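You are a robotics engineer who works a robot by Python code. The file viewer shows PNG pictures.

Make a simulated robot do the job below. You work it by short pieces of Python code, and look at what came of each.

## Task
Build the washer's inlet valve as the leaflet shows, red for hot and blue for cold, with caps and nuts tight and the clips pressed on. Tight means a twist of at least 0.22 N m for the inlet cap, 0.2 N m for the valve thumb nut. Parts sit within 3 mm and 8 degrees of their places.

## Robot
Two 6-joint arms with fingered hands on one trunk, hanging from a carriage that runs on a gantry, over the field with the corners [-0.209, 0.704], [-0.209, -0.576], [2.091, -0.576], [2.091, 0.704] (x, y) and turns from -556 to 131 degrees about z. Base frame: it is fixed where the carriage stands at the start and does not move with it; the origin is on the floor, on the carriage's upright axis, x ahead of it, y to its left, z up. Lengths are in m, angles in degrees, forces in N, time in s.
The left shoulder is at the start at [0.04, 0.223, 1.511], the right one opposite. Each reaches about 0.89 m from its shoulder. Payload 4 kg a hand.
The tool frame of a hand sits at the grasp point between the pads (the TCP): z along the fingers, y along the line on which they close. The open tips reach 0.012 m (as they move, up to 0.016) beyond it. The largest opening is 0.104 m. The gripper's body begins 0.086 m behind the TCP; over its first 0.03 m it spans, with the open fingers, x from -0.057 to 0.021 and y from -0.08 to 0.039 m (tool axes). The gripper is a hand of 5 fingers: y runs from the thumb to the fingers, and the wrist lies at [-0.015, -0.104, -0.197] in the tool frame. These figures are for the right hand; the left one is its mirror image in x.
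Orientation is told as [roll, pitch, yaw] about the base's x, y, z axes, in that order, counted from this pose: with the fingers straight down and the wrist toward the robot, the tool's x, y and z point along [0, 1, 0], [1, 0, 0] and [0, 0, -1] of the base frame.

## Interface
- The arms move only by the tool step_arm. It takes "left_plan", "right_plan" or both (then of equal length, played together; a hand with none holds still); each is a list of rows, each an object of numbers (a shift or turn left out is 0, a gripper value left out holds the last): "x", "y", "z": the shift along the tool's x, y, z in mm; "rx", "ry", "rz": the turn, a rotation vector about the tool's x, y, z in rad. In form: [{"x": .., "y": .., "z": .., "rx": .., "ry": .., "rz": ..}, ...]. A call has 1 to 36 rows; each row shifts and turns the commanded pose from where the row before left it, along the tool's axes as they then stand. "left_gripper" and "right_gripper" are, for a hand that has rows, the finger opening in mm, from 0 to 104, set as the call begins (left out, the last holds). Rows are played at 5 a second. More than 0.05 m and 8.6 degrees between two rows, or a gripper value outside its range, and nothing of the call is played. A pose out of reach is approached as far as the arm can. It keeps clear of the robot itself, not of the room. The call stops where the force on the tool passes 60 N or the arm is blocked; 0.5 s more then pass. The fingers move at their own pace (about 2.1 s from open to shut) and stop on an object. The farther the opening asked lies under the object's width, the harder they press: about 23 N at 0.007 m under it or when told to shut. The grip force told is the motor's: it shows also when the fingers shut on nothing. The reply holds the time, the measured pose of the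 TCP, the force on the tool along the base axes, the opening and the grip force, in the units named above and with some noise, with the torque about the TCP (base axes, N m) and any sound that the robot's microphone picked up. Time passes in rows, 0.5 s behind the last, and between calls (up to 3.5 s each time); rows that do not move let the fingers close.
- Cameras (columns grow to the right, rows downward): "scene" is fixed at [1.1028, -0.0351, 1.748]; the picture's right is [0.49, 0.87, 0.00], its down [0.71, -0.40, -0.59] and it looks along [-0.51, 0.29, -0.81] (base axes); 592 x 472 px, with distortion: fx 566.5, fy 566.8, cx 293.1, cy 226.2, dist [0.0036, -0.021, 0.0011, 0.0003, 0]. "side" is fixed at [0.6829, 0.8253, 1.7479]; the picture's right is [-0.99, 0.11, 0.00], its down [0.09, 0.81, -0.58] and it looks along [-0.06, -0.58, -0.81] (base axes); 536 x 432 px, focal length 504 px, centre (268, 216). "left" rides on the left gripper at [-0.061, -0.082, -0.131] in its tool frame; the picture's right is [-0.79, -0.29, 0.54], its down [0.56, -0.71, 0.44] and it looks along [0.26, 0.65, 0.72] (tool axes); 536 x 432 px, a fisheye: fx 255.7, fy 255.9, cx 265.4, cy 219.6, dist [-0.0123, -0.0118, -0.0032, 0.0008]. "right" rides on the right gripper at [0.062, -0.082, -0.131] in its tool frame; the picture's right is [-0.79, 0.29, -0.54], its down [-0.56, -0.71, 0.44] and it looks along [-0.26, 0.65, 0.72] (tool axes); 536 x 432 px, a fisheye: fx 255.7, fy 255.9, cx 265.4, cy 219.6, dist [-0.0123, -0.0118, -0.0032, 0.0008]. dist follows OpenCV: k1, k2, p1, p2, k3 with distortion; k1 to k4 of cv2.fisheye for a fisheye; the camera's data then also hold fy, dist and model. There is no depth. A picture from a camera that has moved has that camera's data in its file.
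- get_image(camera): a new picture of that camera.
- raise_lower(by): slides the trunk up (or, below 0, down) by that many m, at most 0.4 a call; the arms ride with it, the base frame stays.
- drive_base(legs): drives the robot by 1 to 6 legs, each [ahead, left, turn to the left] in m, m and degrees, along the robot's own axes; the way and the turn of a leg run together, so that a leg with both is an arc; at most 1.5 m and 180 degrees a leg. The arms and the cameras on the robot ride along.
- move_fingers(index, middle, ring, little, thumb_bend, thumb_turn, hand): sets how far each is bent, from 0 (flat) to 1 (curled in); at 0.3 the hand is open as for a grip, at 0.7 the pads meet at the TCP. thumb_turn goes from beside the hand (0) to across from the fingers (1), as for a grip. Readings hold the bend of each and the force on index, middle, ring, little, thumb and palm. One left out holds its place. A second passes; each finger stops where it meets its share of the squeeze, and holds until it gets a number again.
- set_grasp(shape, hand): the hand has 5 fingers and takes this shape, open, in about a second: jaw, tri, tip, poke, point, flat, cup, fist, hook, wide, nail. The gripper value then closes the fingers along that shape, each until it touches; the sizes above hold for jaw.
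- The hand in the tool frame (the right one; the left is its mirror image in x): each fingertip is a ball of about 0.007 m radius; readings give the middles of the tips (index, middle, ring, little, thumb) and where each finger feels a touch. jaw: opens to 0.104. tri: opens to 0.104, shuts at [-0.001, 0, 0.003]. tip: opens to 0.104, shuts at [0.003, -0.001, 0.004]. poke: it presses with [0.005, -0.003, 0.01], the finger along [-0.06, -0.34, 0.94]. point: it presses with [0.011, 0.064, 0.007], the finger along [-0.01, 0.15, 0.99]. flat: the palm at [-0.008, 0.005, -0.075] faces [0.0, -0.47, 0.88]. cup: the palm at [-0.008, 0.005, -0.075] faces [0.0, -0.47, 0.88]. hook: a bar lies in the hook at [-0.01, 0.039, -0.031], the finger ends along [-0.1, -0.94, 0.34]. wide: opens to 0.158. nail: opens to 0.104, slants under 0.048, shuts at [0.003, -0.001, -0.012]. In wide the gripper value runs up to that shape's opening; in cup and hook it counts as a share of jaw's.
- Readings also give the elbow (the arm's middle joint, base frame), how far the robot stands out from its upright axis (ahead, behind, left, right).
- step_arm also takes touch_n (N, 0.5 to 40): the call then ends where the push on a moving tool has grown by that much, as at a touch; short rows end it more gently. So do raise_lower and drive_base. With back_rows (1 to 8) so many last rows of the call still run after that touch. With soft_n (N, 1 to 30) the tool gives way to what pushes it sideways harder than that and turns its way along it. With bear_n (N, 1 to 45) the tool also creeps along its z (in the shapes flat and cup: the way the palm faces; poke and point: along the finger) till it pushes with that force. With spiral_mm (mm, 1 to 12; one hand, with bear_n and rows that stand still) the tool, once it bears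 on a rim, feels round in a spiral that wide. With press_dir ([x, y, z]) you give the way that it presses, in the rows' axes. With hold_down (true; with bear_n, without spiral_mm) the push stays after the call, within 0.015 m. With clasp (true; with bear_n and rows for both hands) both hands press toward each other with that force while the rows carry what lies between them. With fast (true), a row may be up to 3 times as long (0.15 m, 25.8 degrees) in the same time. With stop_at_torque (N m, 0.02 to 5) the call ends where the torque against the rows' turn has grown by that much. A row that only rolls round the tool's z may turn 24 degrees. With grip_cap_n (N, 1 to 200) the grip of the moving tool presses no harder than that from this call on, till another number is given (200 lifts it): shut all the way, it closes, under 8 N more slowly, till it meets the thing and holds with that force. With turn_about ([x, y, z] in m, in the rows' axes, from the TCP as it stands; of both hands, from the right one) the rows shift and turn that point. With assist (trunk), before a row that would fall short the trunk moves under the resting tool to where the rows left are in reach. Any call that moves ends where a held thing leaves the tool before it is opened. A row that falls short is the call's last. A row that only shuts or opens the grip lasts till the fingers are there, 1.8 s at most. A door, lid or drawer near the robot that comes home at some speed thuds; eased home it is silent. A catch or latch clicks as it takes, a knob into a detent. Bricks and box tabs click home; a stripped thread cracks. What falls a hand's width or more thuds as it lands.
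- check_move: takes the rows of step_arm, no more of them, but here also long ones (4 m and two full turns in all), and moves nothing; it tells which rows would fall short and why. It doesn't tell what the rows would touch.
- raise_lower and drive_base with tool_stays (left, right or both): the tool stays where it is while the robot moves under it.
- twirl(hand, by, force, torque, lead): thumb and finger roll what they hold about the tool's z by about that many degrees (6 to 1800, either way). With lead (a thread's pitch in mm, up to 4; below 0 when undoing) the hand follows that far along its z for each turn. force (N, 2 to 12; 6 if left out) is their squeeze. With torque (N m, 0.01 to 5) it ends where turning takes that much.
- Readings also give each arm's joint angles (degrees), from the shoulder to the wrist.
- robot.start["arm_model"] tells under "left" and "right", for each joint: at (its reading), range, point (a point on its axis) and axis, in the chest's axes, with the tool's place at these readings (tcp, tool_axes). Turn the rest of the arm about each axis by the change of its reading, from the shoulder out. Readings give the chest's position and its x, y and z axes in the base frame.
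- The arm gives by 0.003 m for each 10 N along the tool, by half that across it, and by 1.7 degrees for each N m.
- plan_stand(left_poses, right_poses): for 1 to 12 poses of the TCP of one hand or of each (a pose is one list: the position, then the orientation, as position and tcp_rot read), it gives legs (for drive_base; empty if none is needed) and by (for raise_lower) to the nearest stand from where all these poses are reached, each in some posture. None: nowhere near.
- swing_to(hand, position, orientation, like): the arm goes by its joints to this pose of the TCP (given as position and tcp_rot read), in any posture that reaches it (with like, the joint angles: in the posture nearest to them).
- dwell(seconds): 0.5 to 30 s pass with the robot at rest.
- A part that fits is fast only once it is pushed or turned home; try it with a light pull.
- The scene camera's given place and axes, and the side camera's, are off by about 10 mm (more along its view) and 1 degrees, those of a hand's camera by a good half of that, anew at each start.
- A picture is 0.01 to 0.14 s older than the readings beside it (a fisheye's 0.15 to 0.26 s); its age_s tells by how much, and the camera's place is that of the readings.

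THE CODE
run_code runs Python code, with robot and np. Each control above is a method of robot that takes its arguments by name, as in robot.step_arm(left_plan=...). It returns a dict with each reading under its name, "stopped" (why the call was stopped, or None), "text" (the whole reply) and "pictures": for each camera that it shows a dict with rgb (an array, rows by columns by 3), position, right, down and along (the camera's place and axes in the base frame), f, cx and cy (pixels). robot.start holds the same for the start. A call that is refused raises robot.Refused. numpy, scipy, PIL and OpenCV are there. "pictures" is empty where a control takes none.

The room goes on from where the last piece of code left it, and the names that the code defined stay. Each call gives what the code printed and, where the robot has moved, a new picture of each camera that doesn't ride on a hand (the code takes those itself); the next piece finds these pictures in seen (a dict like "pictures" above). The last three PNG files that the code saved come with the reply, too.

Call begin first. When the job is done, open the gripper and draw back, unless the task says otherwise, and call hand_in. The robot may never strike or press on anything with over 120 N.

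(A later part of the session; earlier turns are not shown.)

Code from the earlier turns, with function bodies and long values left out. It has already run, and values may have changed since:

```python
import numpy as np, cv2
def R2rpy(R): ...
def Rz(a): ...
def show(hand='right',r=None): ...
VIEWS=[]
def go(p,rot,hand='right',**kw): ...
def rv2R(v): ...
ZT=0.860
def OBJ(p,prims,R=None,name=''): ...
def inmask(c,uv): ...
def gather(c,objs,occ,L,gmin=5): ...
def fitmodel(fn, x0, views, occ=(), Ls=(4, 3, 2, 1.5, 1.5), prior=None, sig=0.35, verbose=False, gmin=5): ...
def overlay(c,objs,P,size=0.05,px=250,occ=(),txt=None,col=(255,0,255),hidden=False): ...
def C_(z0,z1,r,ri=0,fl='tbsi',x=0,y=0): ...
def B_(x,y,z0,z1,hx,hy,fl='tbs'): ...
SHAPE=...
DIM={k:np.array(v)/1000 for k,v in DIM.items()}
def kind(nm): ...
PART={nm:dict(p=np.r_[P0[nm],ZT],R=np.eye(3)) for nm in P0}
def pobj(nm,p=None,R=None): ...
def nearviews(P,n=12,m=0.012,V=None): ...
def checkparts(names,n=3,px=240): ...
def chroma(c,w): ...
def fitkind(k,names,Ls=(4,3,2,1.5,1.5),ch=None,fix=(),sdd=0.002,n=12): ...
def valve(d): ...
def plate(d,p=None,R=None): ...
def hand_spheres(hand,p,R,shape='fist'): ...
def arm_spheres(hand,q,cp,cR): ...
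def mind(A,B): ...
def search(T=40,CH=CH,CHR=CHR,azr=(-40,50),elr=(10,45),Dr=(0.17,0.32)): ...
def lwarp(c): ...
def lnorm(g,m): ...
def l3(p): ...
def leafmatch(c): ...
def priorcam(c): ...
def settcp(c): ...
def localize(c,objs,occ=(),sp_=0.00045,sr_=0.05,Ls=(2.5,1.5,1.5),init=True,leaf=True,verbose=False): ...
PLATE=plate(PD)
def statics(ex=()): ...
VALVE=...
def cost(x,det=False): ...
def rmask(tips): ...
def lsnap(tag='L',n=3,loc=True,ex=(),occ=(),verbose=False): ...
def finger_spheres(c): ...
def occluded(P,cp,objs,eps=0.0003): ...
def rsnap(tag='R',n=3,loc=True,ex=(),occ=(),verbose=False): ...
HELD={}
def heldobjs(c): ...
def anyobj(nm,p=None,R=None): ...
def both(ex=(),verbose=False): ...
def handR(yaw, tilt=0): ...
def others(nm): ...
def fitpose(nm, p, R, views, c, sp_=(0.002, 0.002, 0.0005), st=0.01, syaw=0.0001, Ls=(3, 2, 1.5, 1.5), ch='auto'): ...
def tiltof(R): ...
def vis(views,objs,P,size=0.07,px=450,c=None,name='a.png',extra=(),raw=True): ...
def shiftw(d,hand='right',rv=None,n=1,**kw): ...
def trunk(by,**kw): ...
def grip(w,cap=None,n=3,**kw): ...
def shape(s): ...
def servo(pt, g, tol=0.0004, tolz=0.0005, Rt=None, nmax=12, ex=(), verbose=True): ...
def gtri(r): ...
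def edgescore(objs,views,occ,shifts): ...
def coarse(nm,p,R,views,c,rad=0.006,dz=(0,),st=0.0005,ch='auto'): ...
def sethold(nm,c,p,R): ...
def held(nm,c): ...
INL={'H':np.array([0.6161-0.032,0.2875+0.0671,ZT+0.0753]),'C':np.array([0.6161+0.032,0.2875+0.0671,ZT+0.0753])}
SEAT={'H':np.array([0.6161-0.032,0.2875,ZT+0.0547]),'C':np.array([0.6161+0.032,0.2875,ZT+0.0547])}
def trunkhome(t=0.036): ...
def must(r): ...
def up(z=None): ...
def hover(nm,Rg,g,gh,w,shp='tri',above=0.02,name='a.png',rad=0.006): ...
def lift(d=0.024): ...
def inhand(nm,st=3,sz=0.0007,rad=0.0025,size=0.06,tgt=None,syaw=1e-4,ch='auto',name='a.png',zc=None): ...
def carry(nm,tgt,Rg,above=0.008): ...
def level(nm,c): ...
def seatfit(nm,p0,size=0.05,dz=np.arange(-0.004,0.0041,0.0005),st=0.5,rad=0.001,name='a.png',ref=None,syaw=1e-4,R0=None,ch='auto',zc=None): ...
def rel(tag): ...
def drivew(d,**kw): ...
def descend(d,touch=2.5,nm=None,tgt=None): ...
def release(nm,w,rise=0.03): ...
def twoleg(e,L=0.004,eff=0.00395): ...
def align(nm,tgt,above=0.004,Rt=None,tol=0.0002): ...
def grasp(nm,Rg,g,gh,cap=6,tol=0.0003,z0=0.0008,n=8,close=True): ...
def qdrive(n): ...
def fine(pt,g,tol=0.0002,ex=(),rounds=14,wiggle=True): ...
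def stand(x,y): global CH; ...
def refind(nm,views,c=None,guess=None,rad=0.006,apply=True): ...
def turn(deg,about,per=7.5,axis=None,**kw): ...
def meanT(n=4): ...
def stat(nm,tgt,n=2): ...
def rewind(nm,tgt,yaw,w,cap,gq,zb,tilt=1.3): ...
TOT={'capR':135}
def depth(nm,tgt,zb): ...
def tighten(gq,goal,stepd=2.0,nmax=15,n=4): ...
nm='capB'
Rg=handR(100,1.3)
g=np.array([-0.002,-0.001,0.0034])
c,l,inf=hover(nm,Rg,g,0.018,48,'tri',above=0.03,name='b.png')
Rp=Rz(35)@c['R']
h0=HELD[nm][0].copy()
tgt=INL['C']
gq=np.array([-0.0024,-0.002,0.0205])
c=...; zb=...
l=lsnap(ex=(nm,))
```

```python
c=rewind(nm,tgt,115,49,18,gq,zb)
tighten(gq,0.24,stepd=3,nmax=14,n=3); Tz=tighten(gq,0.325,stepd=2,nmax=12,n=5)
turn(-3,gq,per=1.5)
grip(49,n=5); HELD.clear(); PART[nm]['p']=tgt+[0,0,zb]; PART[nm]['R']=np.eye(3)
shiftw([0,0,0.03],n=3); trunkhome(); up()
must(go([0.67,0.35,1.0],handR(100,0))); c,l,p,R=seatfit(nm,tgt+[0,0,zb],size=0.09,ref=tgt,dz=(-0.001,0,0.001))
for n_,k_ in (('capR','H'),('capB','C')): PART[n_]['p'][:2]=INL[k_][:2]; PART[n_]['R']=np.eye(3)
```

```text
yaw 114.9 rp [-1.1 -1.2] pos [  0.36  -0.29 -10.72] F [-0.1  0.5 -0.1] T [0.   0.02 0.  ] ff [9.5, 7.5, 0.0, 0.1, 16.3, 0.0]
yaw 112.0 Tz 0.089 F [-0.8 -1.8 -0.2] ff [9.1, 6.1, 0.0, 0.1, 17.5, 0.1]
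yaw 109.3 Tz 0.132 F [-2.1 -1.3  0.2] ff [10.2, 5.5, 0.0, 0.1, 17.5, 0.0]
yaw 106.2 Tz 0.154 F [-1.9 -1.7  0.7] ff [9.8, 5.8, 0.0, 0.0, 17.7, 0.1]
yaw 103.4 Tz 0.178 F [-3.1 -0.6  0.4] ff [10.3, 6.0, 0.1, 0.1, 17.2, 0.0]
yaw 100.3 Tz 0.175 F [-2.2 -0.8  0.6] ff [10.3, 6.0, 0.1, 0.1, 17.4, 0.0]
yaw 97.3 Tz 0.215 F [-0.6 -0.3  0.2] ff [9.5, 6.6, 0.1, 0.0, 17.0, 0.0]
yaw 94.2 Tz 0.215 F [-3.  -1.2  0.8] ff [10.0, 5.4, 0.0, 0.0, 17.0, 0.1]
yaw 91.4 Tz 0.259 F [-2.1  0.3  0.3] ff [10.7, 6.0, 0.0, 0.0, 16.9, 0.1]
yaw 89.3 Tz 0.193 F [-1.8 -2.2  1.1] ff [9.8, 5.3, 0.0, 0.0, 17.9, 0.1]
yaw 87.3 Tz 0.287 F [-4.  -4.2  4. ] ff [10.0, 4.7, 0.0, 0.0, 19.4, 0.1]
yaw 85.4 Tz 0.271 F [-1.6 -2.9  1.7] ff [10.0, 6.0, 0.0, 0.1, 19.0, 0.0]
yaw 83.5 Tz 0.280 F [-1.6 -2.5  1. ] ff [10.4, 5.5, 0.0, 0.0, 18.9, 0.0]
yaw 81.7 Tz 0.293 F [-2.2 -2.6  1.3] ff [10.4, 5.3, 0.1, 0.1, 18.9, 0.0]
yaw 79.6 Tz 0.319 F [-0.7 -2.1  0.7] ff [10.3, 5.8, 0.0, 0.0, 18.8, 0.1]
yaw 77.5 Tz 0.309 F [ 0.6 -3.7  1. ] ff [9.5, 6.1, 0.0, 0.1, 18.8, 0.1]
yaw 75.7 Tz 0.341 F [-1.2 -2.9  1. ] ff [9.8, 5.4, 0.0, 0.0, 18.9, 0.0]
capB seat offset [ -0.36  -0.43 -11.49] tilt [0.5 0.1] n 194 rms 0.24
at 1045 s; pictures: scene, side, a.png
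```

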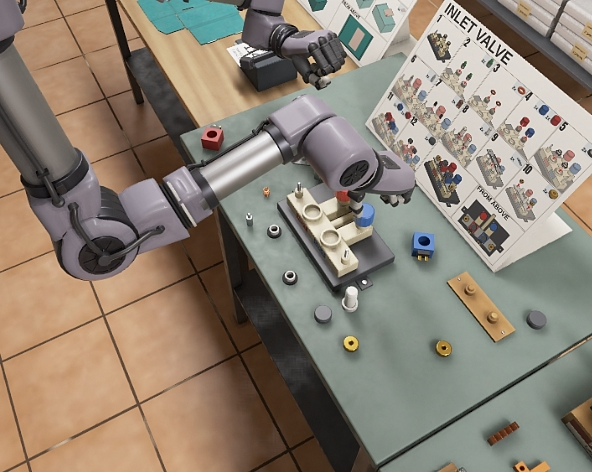

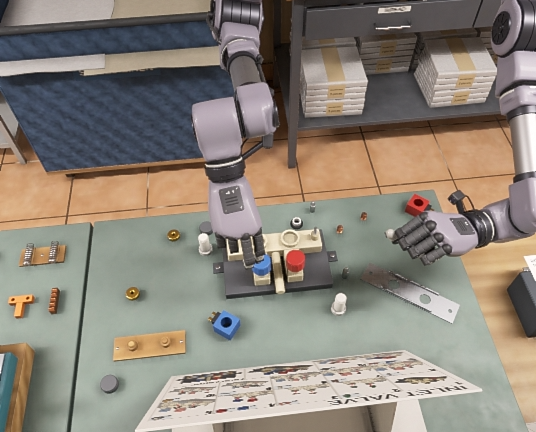

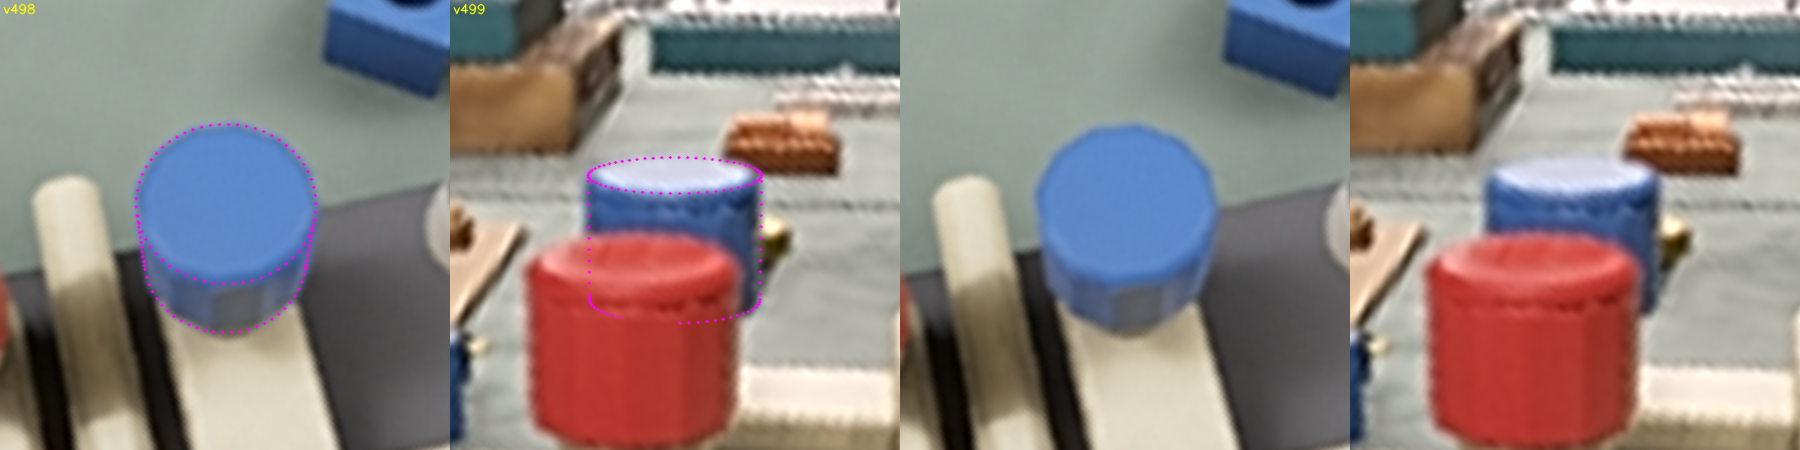

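```python
lib15=r'''
def hand_model(w,shp='tri'):
    # w: opening in mm; spheres in tool frame (mm)
    f=lambda a,b,c:np.interp(w,[10.5,34,50,70],[a,b,c,c+(c-b)*1.25]) if w>=10.5 else a+(w-10.5)*(b-a)/23.5
    S=[]
    def chain(pts):
        for (a,ra),(b,rb) in zip(pts[:-1],pts[1:]):
            for s in np.linspace(0,1,5): S.append((np.array(a)*(1-s)+np.array(b)*s,ra*(1-s)+rb*s))
    for x0,x1 in ((7.3,10),(-9.7,-10))[:2 if shp=='tri' else 1]:
        yf=f(12.7,24.8,32.5); chain([((x0,yf,4),7.2),((x0+.3,f(22,32.5,40),-7.8),7),((x0+1,f(30,39,45),-34),7.7),((x1,31,-78),9)]); S.append((np.array([x0,yf+2.5,10]),3))
    yt=f(-13.8,-24.8,-32.7); chain([((0,yt,2.8),8.3),((0,f(-23,-35,-40),-17),8.5),((0,f(-35,-42,-45),-50),10.5),((-3,-30,-88),15)]); S.append((np.array([0,yt-4,9]),3))
    cur=[(-29,-2,0),(-48,-6,-7)]+([(-10,0,7)] if shp!='tri' else [])
    for x,dy,dz in cur: chain([((x+3,-7,-55+dz),7),((x+2,0+dy/2,-40+dz),7),((x,30+dy*1.5,-39+dz),7.7),((x-2,31+dy,-78),9)])
    for x in (-45,-25,-5,9):
        for y in (-45,-20,5,25): S.append((np.array([x,y,-98]),12))
    S.append((np.array([60,-82,-138]),22))
    return np.array([s[0] for s in S])/1000,np.array([s[1] for s in S])/1000
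def sdist(P,o):
    A=(P-o['p'])@o['R']; best=np.full(len(P),1.0)
    for pr in o['prims']:
        x,y,z0,z1=pr[1:5]; dz=np.maximum(z0-A[:,2],A[:,2]-z1)
        if pr[0]=='c': dr=np.hypot(A[:,0]-x,A[:,1]-y)-pr[5]
        else:
            a=np.abs(A[:,0]-x)-pr[5]; b=np.abs(A[:,1]-y)-pr[6]; dr=np.where((a>0)&(b>0),np.hypot(a,b),np.maximum(a,b))
        best=np.minimum(best,np.where((dr>0)&(dz>0),np.hypot(dr,dz),np.maximum(dr,dz)))
    return best
EXTRA=[OBJ([0.6161,0.316,0.86],[B_(-0.116,0,0,0.008,0.012,0.012),B_(0.116,0,0,0.008,0.012,0.012)],name='ears'),
 OBJ([0.866,0.461,0.86],[B_(0,0,0,0.007,0.064,0.022),C_(0,0.026,0.009,x=-0.031),C_(0,0.026,0.009,x=0.031)],name='pegboard'),
 OBJ([0.612,0.519,0.861],[B_(0,0.003,0,0.31,0.21,0.003)],rv2R([-np.radians(30),0,0]),'leaflet')]
def clearance(p,R,w,ex=(),shp='tri',sweep=0.0):
    C,r=hand_model(w,shp); out=[]
    objs=[o for o in [VALVE,PLATE]+[pobj(n) for n in PART]+EXTRA if o['name'] not in ex and o['name'] not in HELD]
    for dz in np.arange(0,sweep+1e-9,0.008):
        P=p+C@R.T+[0,0,dz]
        for o in objs: out.append(((sdist(P,o)-r).min(),o['name']))
    d,n=min(out); return round(d*1000,1),n
def yawscan(pt,g,w,ex,yaws=range(-15,211,15),shp='tri'):
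    for y in yaws:
        R=handR(y,1.5); print(y,*clearance(np.array(pt)-R@g,R,w,ex,shp,0.032),end=' | ')
    print()
'''
open('lib15.py','w').write(lib15); exec(lib15)
g=np.array([-0.002,0,0.0034])
for n,h,w in (('dia1',0.012,30),('dia2',0.012,30),('plg1',0.021,24),('plg2',0.021,24),('spr1',0.012,24),('spr2',0.012,24),('tube1',0.043,32),('tube2',0.043,32)):
    print(n); yawscan(PART[n]['p']+[0,0,h],g,w,(n,))
for k in 'HC': print('seat',k); yawscan(SEAT[k]+[0,0,0.012],g,26,())
```

```text
dia1
-15 14.3 valve | 0 15.3 valve | 15 8.3 valve | 30 2.3 valve | 45 -1.9 valve | 60 -4.4 valve | 75 -4.9 valve | 90 -3.5 valve | 105 -4.4 valve | 120 -3.4 valve | 135 -0.5 valve | 150 2.0 valve | 165 4.3 valve | 180 6.2 valve | 195 6.3 plg2 | 210 6.8 plg2 | 
dia2
-15 35.7 valve | 0 37.0 valve | 15 29.7 valve | 30 23.3 valve | 45 18.6 valve | 60 15.8 valve | 75 15.1 valve | 90 16.5 valve | 105 15.6 valve | 120 16.9 valve | 135 19.8 valve | 150 17.4 valve | 165 14.3 valve | 180 17.7 valve | 195 20.7 valve | 210 23.8 valve | 
plg1
-15 -0.1 valve | 0 1.4 valve | 15 0.3 valve | 30 0.6 valve | 45 2.2 valve | 60 5.3 valve | 75 9.5 valve | 90 8.9 ears | 105 6.4 ears | 120 7.6 ears | 135 7.4 valve | 150 3.8 valve | 165 1.5 valve | 180 0.5 valve | 195 0.7 valve | 210 2.1 valve | 
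plg2
-15 17.4 dia1 | 0 14.3 dia1 | 15 13.0 dia1 | 30 14.2 dia1 | 45 14.4 dia1 | 60 13.5 dia1 | 75 15.1 dia1 | 90 18.3 dia1 | 105 22.9 dia1 | 120 28.1 dia1 | 135 33.0 valve | 150 30.6 valve | 165 26.8 dia1 | 180 21.9 dia1 | 195 17.6 dia1 | 210 14.5 dia1 | 
spr1
-15 4.3 valve | 0 5.7 valve | 15 5.2 valve | 30 5.8 valve | 45 8.5 valve | 60 11.9 valve | 75 12.3 valve | 90 8.9 valve | 105 8.5 valve | 120 13.4 valve | 135 15.0 valve | 150 17.3 valve | 165 10.8 valve | 180 6.2 valve | 195 5.7 valve | 210 7.8 valve | 
spr2
-15 26.0 spr1 | 0 22.9 spr1 | 15 23.3 spr1 | 30 24.0 spr1 | 45 23.4 spr1 | 60 26.2 spr1 | 75 31.5 spr1 | 90 37.6 spr1 | 105 38.8 spr1 | 120 40.2 spr1 | 135 41.6 spr1 | 150 41.7 spr1 | 165 34.9 spr1 | 180 28.7 spr1 | 195 24.2 spr1 | 210 22.7 spr1 | 
tube1
-15 32.5 valve | 0 37.3 capR | 15 31.1 capR | 30 30.9 capR | 45 35.4 valve | 60 30.4 valve | 75 25.5 valve | 90 22.2 valve | 105 22.0 valve | 120 23.7 valve | 135 27.0 valve | 150 31.3 valve | 165 35.9 valve | 180 41.2 valve | 195 37.9 valve | 210 32.4 valve | 
tube2
-15 10.7 valve | 0 10.6 valve | 15 12.8 valve | 30 16.7 valve | 45 20.1 valve | 60 24.4 valve | 75 22.6 clip1 | 90 21.7 clip1 | 105 22.6 clip1 | 120 17.5 valve | 135 13.2 valve | 150 10.7 valve | 165 10.6 valve | 180 11.3 valve | 195 10.9 valve | 210 12.9 valve | 
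seat H
-15 4.0 valve | 0 4.0 valve | 15 4.0 valve | 30 4.0 valve | 45 4.0 valve | 60 4.0 valve | 75 4.0 valve | 90 4.0 valve | 105 4.0 valve | 120 4.0 valve | 135 4.0 valve | 150 4.0 valve | 165 4.0 valve | 180 4.0 valve | 195 4.0 valve | 210 4.0 valve | 
seat C
-15 4.0 valve | 0 4.0 valve | 15 4.0 valve | 30 4.0 valve | 45 4.0 valve | 60 4.0 valve | 75 4.0 valve | 90 4.0 valve | 105 4.0 valve | 120 4.0 valve | 135 4.0 valve | 150 4.0 valve | 165 4.0 valve | 180 4.0 valve | 195 4.0 valve | 210 4.0 valve |
at 1045 s; pictures: none, as the robot has not moved
```

```python
stand(0.39,-0.15); nm='dia2'; Rg=handR(100,2.0); g=np.array([-0.0018,0.0,0.0034])
c,l,inf=hover(nm,Rg,g,0.011,32,'tri',above=0.022,name='b.png')
if inf['moved']<0.001 and inf['n']>40:
    grasp(nm,Rg,g,0.011,cap=6,z0=0.0); lift()
    tgt=SEAT['C']; Rp=handR(108,2.0)
    carry(nm,tgt,Rp,0.008); c,l,p,R=inhand(nm,st=2,tgt=tgt,size=0.06,zc=0.003,rad=0.003); print(HELD[nm][0])
```

```text
dia2 at [0.6612 0.1991] moved [0.11 0.06] n 105 rms 0.23
fine [[1.94, -1.13], [-0.07, 0.02]] -> [-0.07  0.02 -1.  ]
right p [0.6593, 0.199, 0.8748] rot [0.0, -1.9, 100.0] F [-0.1, 0.6, 2.5] T [0.04, -0.05, 0.0] w 0.0125 gf 6.2 ff [2.3, 4.2, 0.1, 0.0, 7.1, 0.0] q [-20.0, 2.7, 0.0, 97.3, 12.3, -39.2, -15.2]
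grasp pt err [-0.2  -0.23 -0.91]
right p [0.6601, 0.1985, 0.9982] rot [0.1, -1.9, 99.9] F [-0.6, 0.6, -0.3] T [0.0, -0.02, 0.03] w 0.012 gf 6.1 ff [2.2, 4.0, 0.1, 0.1, 6.4, 0.0] q [-23.7, 4.5, 0.0, 121.9, 9.8, -59.7, -8.8]
inhand d [ 0.54 -1.37  0.33] tilt [ 0.7 -1. ] sd [0.11 0.14 0.16 0.99 0.76 0.  ] n 147 rms 0.39 to tgt [ 2.6  -0.48  8.43]
[-0.0017 -0.0021  0.0149]
at 1065 s; pictures: scene, side, b.png, a.png
```

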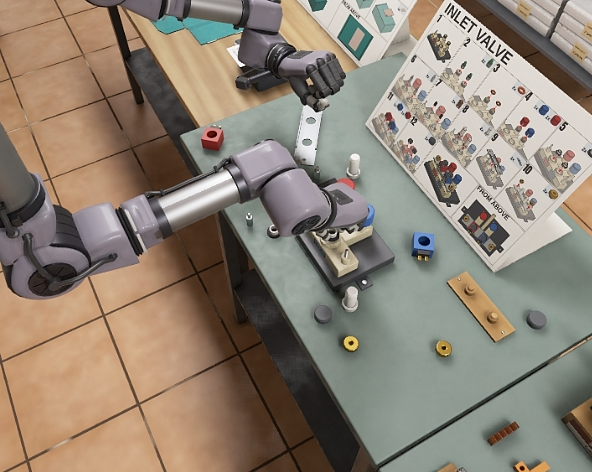

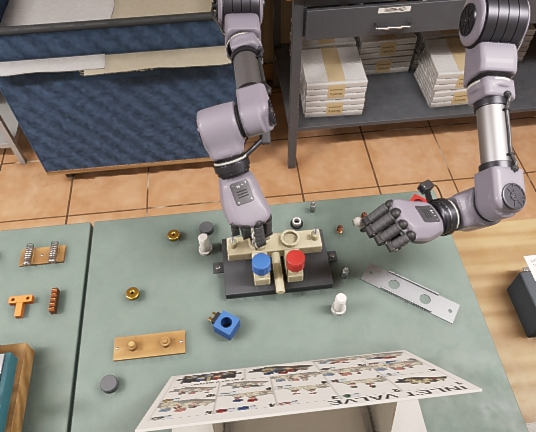

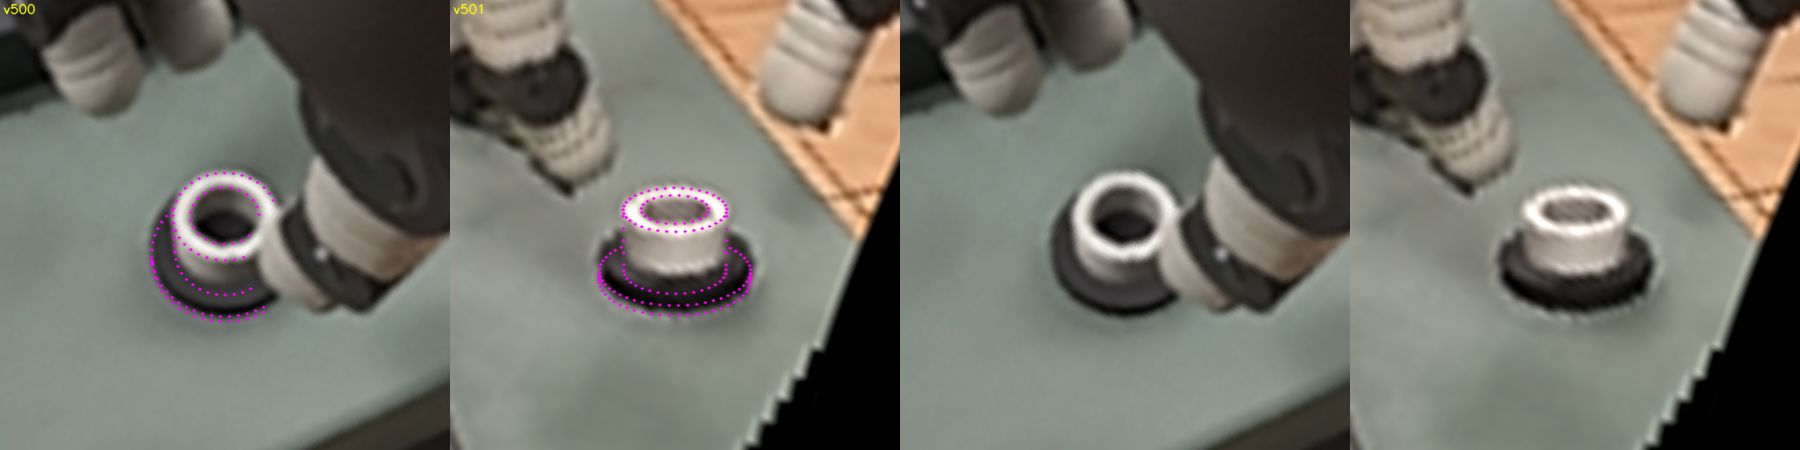

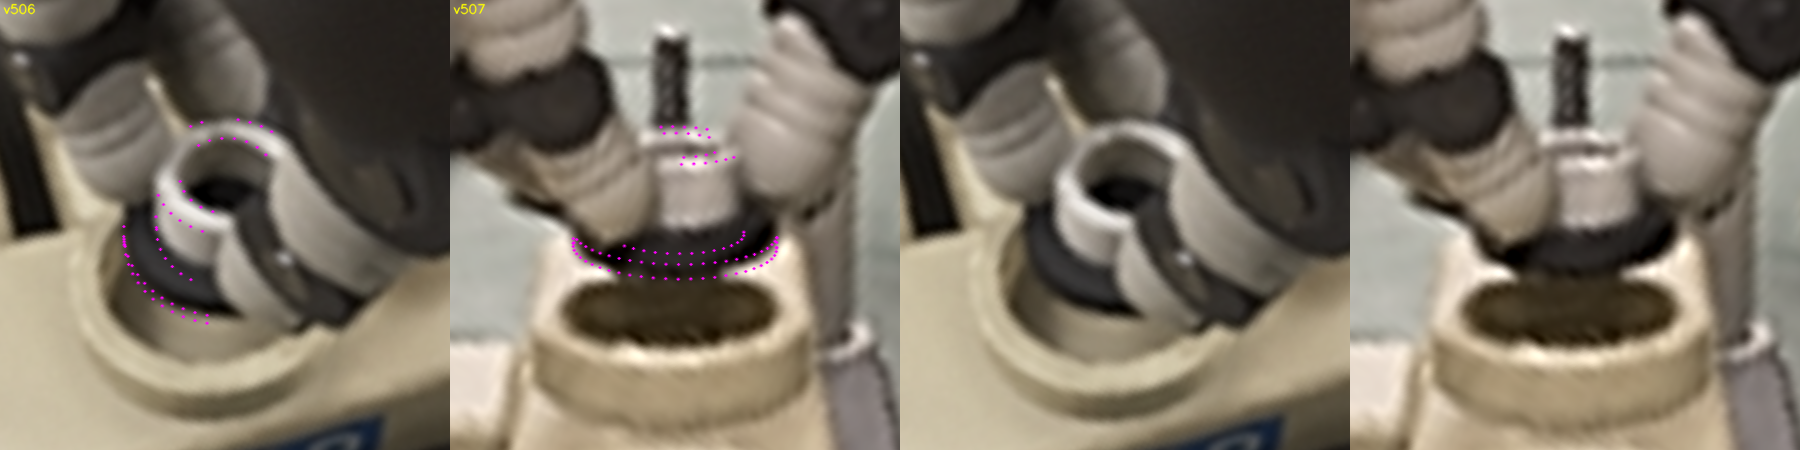

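```python
SHAPE['dia']=lambda d:[C_(d[5],d[0],d[1],0,'bs'),C_(d[0],d[2],d[3],d[4]),C_(d[0]-0.0012,d[0]-0.001,d[1],0,'t')]
x0=np.r_[np.array([5.3,13.7,14.1,9.2,6.0,1.8])/1000,PART['dia2']['p'][:2]]
vs=[VIEWS[500],VIEWS[501]]+nearviews(PART['dia2']['p'],6)
x,inf=fitmodel(lambda x,v:[OBJ([x[6],x[7],ZT],SHAPE['dia'](x[:6]))],x0,vs,[VALVE,finger_spheres(VIEWS[500])],Ls=(1.5,1.5),prior=[0.0005]*6+[0.001]*2); print(np.round(x*1000,1),inf['rms']); DIM['dia']=x[:6]
vis(vs[:3],[OBJ([x[6],x[7],ZT],SHAPE['dia'](x[:6]))],PART['dia2']['p']+[0,0,0.006],0.045,raw=False,name='b.png')
c,l,p,R=inhand(nm,st=2,tgt=tgt,size=0.06,zc=0.003,rad=0.001); print(HELD[nm][0])
```

```text
[  6.   13.7  14.    9.2   6.1   1.8 661.1 199.1] 0.14018483406155544
inhand d [ 0.04  0.2  -0.4 ] tilt [0.6 0.3] sd [0.1  0.17 0.17 1.14 0.82 0.  ] n 123 rms 0.28 to tgt [ 2.61 -0.43  7.93]
[-0.0018 -0.0019  0.0153]
at 1065 s; pictures: scene, side, b.png, a.png
```

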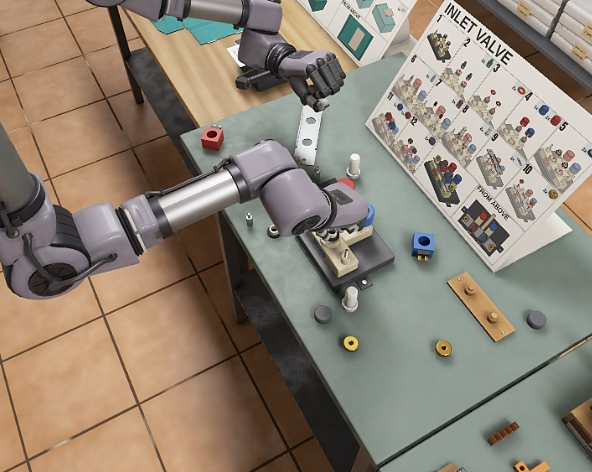

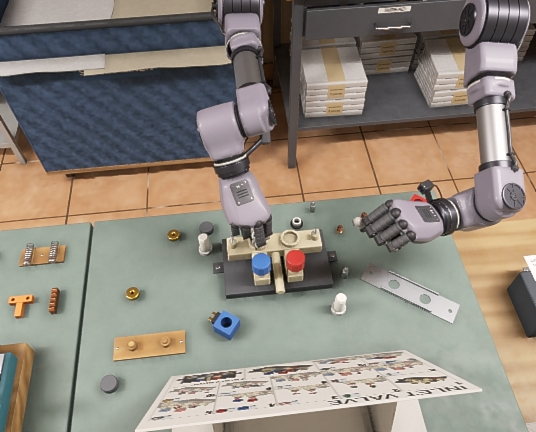

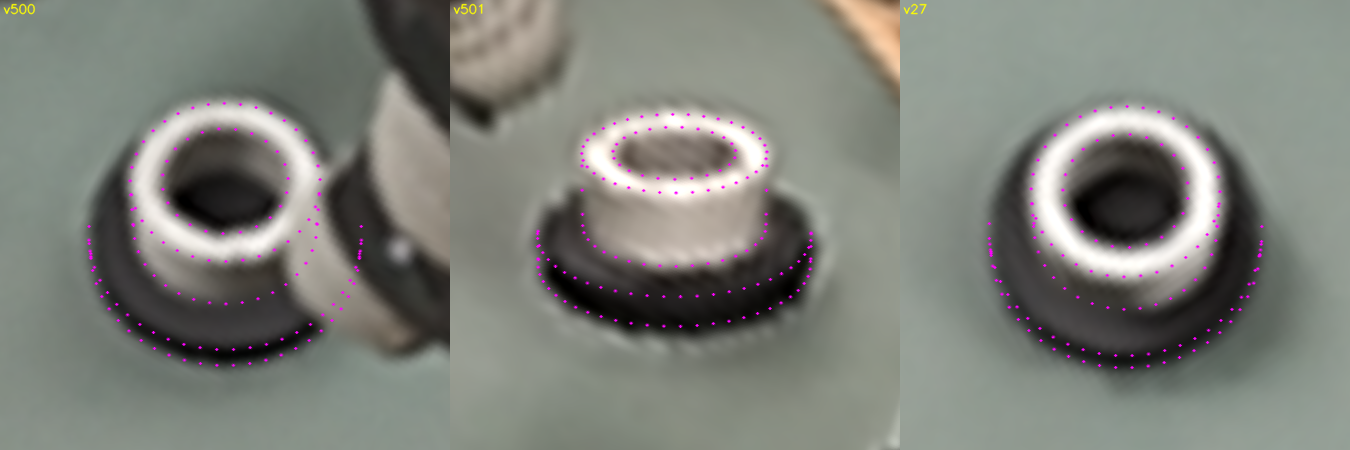

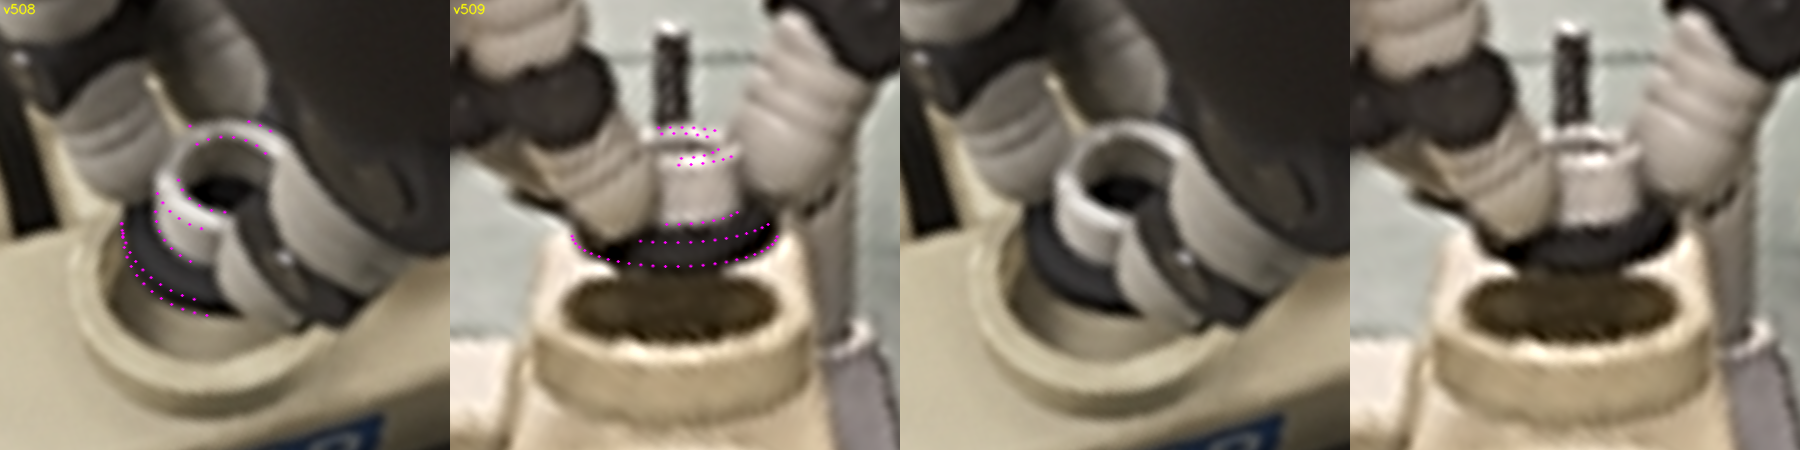

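```python
c=fine(tgt+[0,0,0.005],HELD[nm][0],tol=0.00025)
c=descend(held(nm,c)[0][2]-tgt[2]+0.008,2.5,nm,tgt)
l=lsnap(ex=(nm,)); vis([c,l],[pobj(nm,*held(nm,c))],tgt+[0,0,0.003],0.06,c=c,name='b.png')
if (held(nm,c)[0]-tgt)[2]<-0.003:
    trunk(0.0005); release(nm,26,0.02); shiftw([0,0,0.02]); trunkhome(); c,l,p,R=seatfit(nm,tgt-[0,0,0.0105],size=0.06,ref=tgt,st=2,zc=0.01)
```

```text
fine [[-2.64, 0.4], [0.94, 0.4], [0.03, 0.91], [-0.03, -0.44], [-1.76, 0.57], [-0.05, -0.47], [-0.87, 0.11], [0.13, 0.04]] -> [ 0.13  0.04 -2.94]
STOPPED: the force on the tool changed by as much as was asked; the commanded pose is now the measured one
F [-0.11, 0.55, 0.57] ff [2.2, 3.9, 0.0, 0.0, 7.2, 0.0] bottom-tgt [-0.1   0.27 -2.25]
at 1075 s; pictures: scene, side, b.png
```

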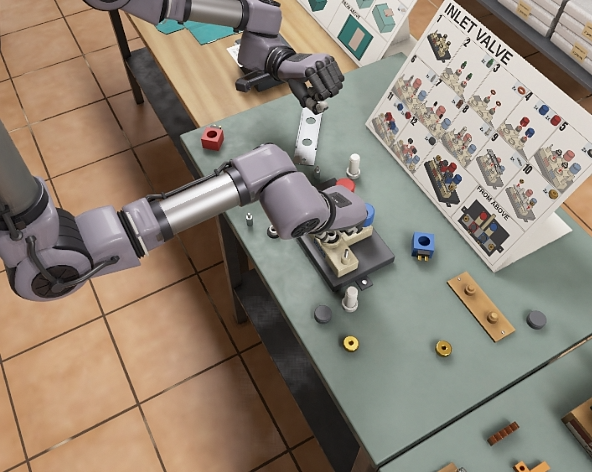

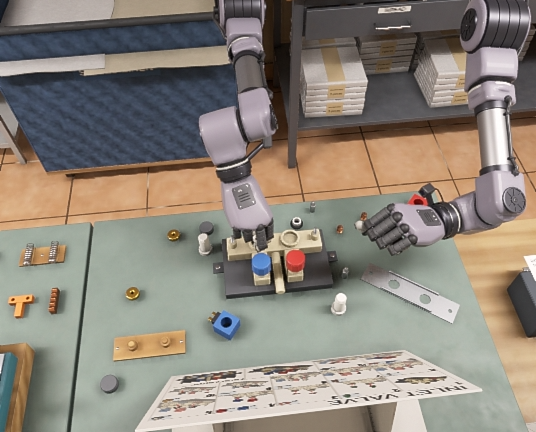

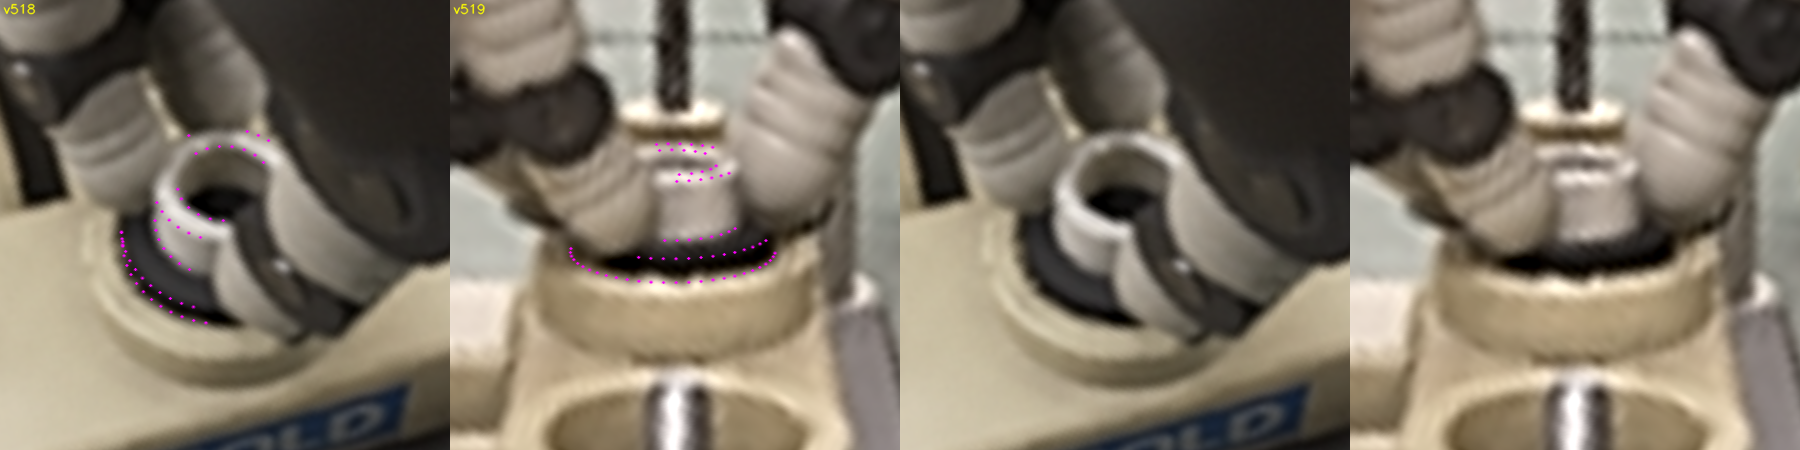

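```python
release(nm,26,0.02); shiftw([0,0,0.02]); trunkhome(); c,l,p,R=seatfit(nm,tgt-[0,0,0.008],dz=np.arange(-0.005,0.007,0.0005),size=0.06,ref=tgt,st=3,zc=0.01)
```

```text
dia2 seat offset [-0.03  0.43 -9.57] tilt [-2.   0.1] n 140 rms 0.16
at 1081 s; pictures: scene, side, a.png
```

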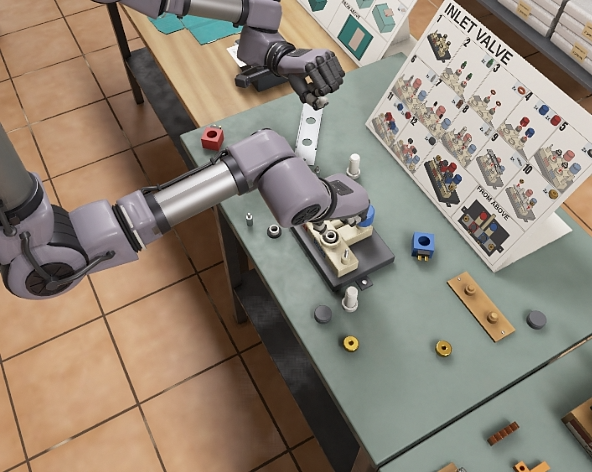

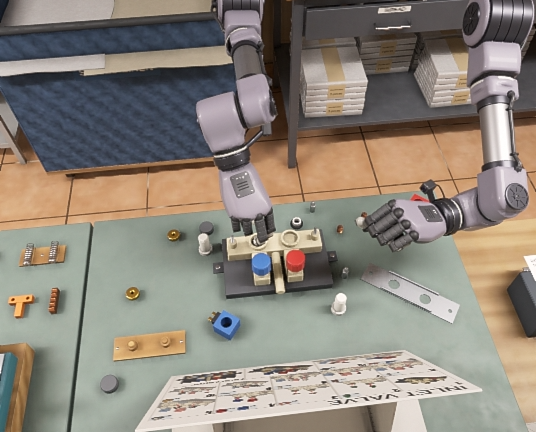

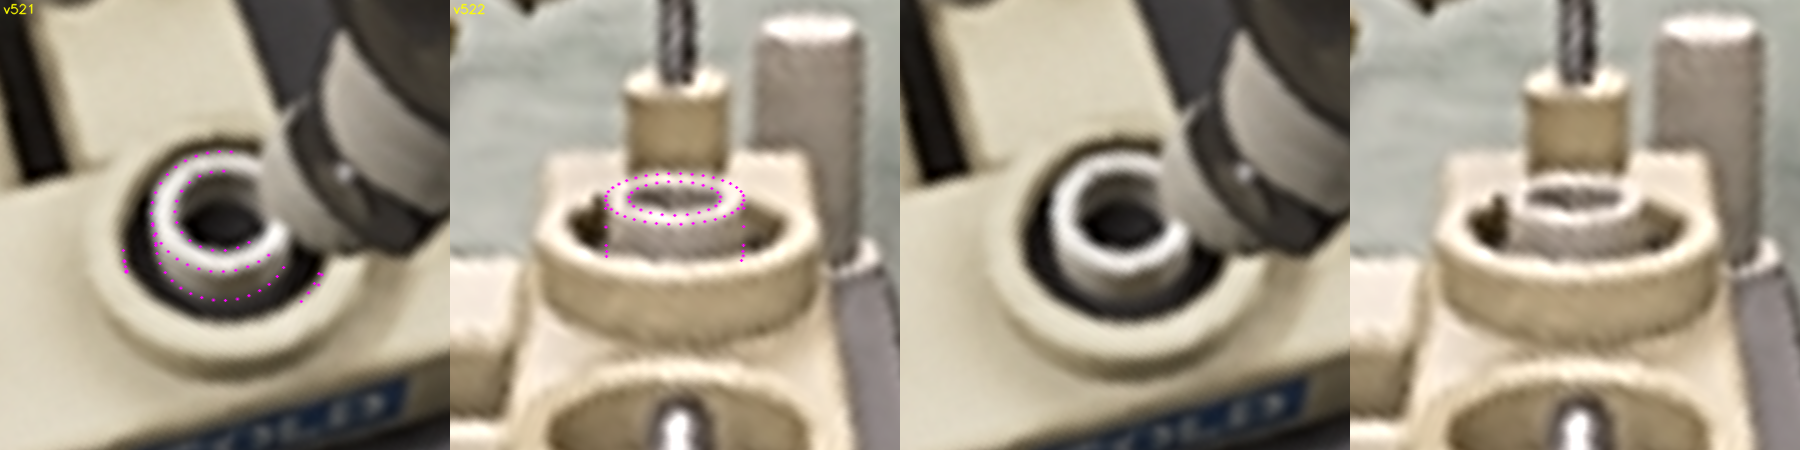

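```python
up(); stand(0.22,-0.19); nm='dia1'; Rg=handR(0,2.0); g=np.array([-0.0018,-0.001,0.0034])
must(go([0.56,0.21,1.0],handR(60,2)))
c,l,inf=hover(nm,Rg,g,0.012,32,'tri',above=0.03,name='b.png'); show()
```

```text
dia1 at [0.5596 0.2205] moved [ 0.06 -0.19] n 100 rms 0.19
right p [0.5602, 0.2207, 0.9056] rot [-0.1, -2.2, -0.1] F [0.9, 0.9, -0.3] T [0.0, -0.02, -0.03] w 0.0315 gf 0.2 ff [0.0, 0.0, 0.0, 0.0, 0.0, 0.0] q [4.3, -5.2, 0.0, 70.1, -45.4, -79.2, 101.3]
at 1091 s; pictures: scene, side, b.png
```

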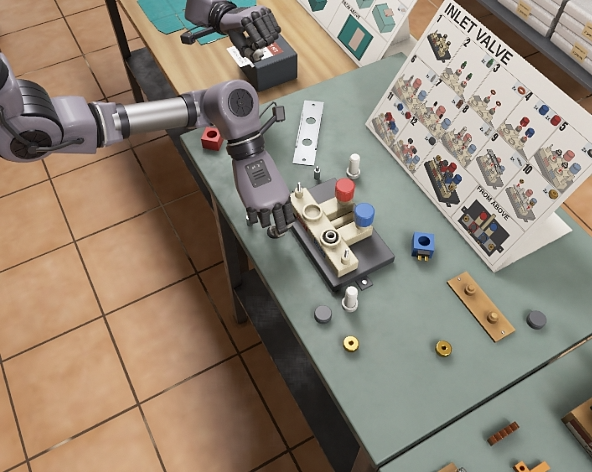

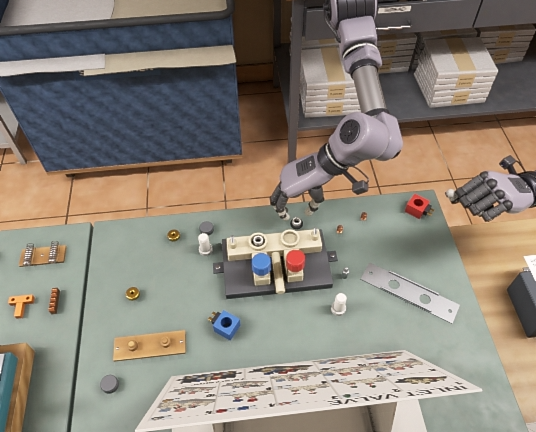

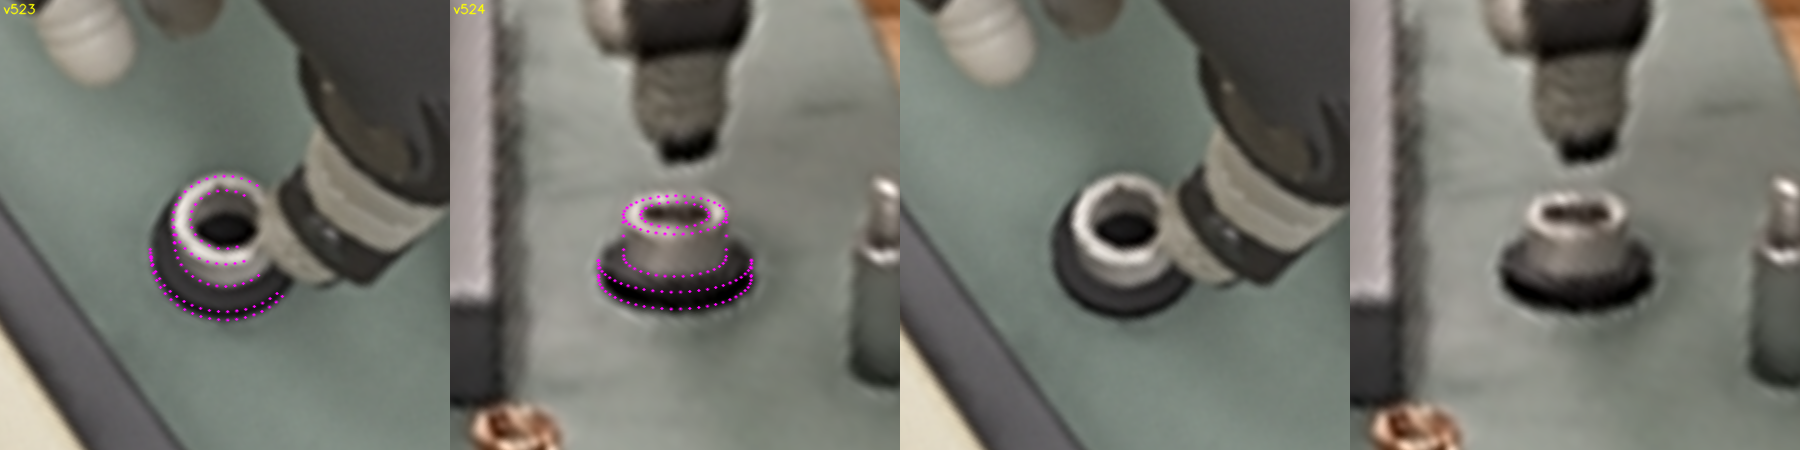

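```python
grasp(nm,Rg,g,0.012,cap=6,z0=0.0); lift()
must(go([0.47,0.24,1.0],handR(112,2))); stand(0.385,-0.15)
tgt=SEAT['H']; Rp=handR(114,2.0)
carry(nm,tgt,Rp,0.007); c,l,p,R=inhand(nm,st=2,tgt=tgt,size=0.06,zc=0.003,rad=0.003); print(HELD[nm][0])
```

```text
fine [[0.82, -0.82], [-0.74, 0.4], [0.33, 0.3]] -> [ 0.33  0.3  -0.78]
right p [0.5601, 0.2218, 0.8757] rot [-0.1, -2.3, -0.1] F [0.1, 0.2, 2.2] T [-0.01, -0.06, -0.01] w 0.0108 gf 6.1 ff [2.5, 4.8, 0.1, 0.0, 6.9, 0.0] q [6.0, -4.8, 0.0, 62.0, -46.0, -74.8, 105.9]
grasp pt err [-0.04  0.06 -0.59]
right p [0.5584, 0.2203, 1.0007] rot [0.0, -2.2, -0.1] F [0.4, 0.1, 0.3] T [-0.01, 0.0, 0.0] w 0.0096 gf 6.1 ff [2.3, 4.2, 0.1, 0.1, 6.8, 0.0] q [3.0, -7.1, 0.0, 89.2, -46.3, -91.8, 88.7]
inhand d [-0.48  0.38  0.15] tilt [-0.2  1.6] sd [0.09 0.15 0.14 0.97 0.75 0.  ] n 125 rms 0.19 to tgt [-0.84 -2.02  8.76]
[-0.0015 -0.001   0.0159]
at 1111 s; pictures: scene, side, a.png
```

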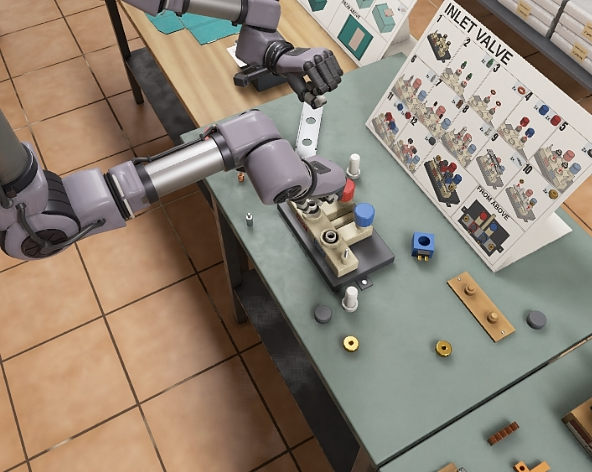

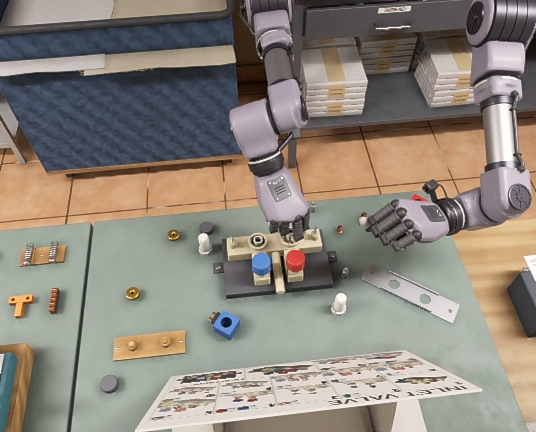

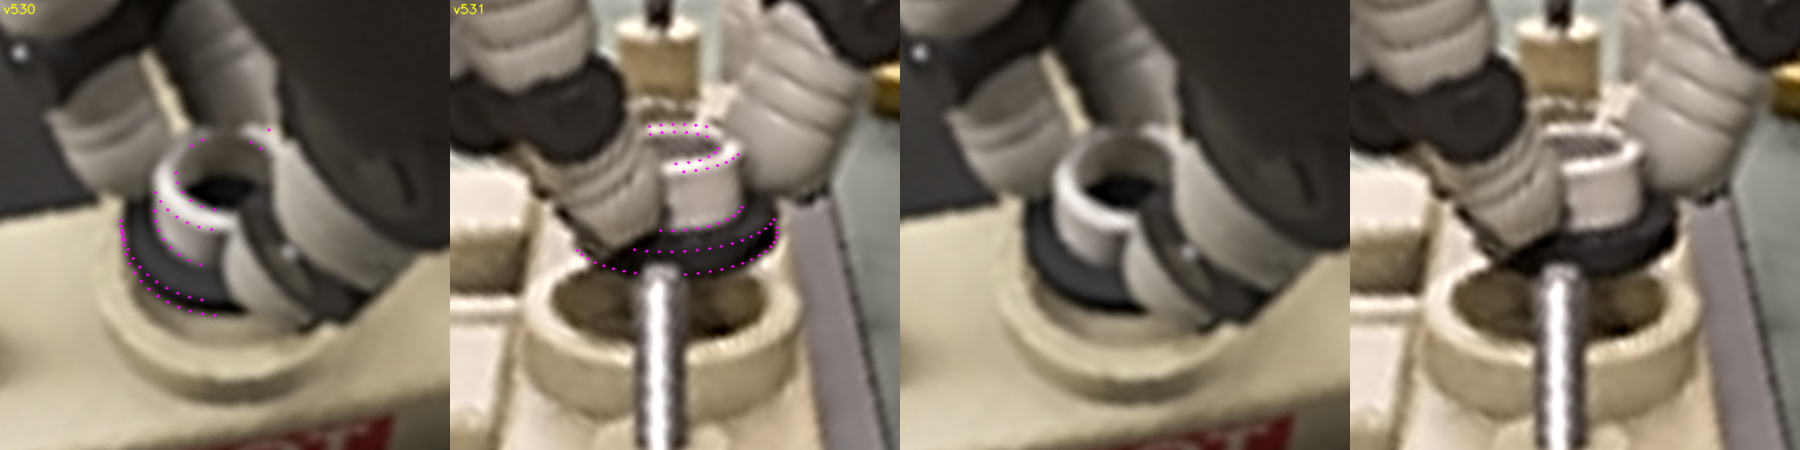

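```python
c=fine(tgt+[0,0,0.005],HELD[nm][0],tol=0.00025)
c=descend(held(nm,c)[0][2]-tgt[2]+0.006,2.5,nm,tgt)
l=lsnap(ex=(nm,)); vis([c,l],[pobj(nm,*held(nm,c))],tgt+[0,0,0.003],0.06,c=c,name='b.png')
if (held(nm,c)[0]-tgt)[2]<-0.002:
    release(nm,26,0.02); shiftw([0,0,0.02]); trunkhome(); c,l,p,R=seatfit(nm,tgt-[0,0,0.008],dz=np.arange(-0.005,0.007,0.0005),size=0.06,ref=tgt,st=1.5,zc=0.01)
```

```text
fine [[0.76, 2.04], [0.41, 0.38], [-0.45, 0.92], [-2.54, -0.32], [0.66, -0.32], [2.12, 0.06], [-0.1, 0.07]] -> [-0.1   0.07 -4.51]
STOPPED: the force on the tool changed by as much as was asked; the commanded pose is now the measured one
F [-0.17, -0.26, 0.23] ff [3.7, 1.9, 0.0, 0.0, 6.2, 0.0] bottom-tgt [ 0.2  -0.09 -3.55]
dia1 seat offset [-0.33 -0.29 -9.5 ] tilt [-1.4 -0.1] n 140 rms 0.16
at 1127 s; pictures: scene, side, b.png, a.png
```

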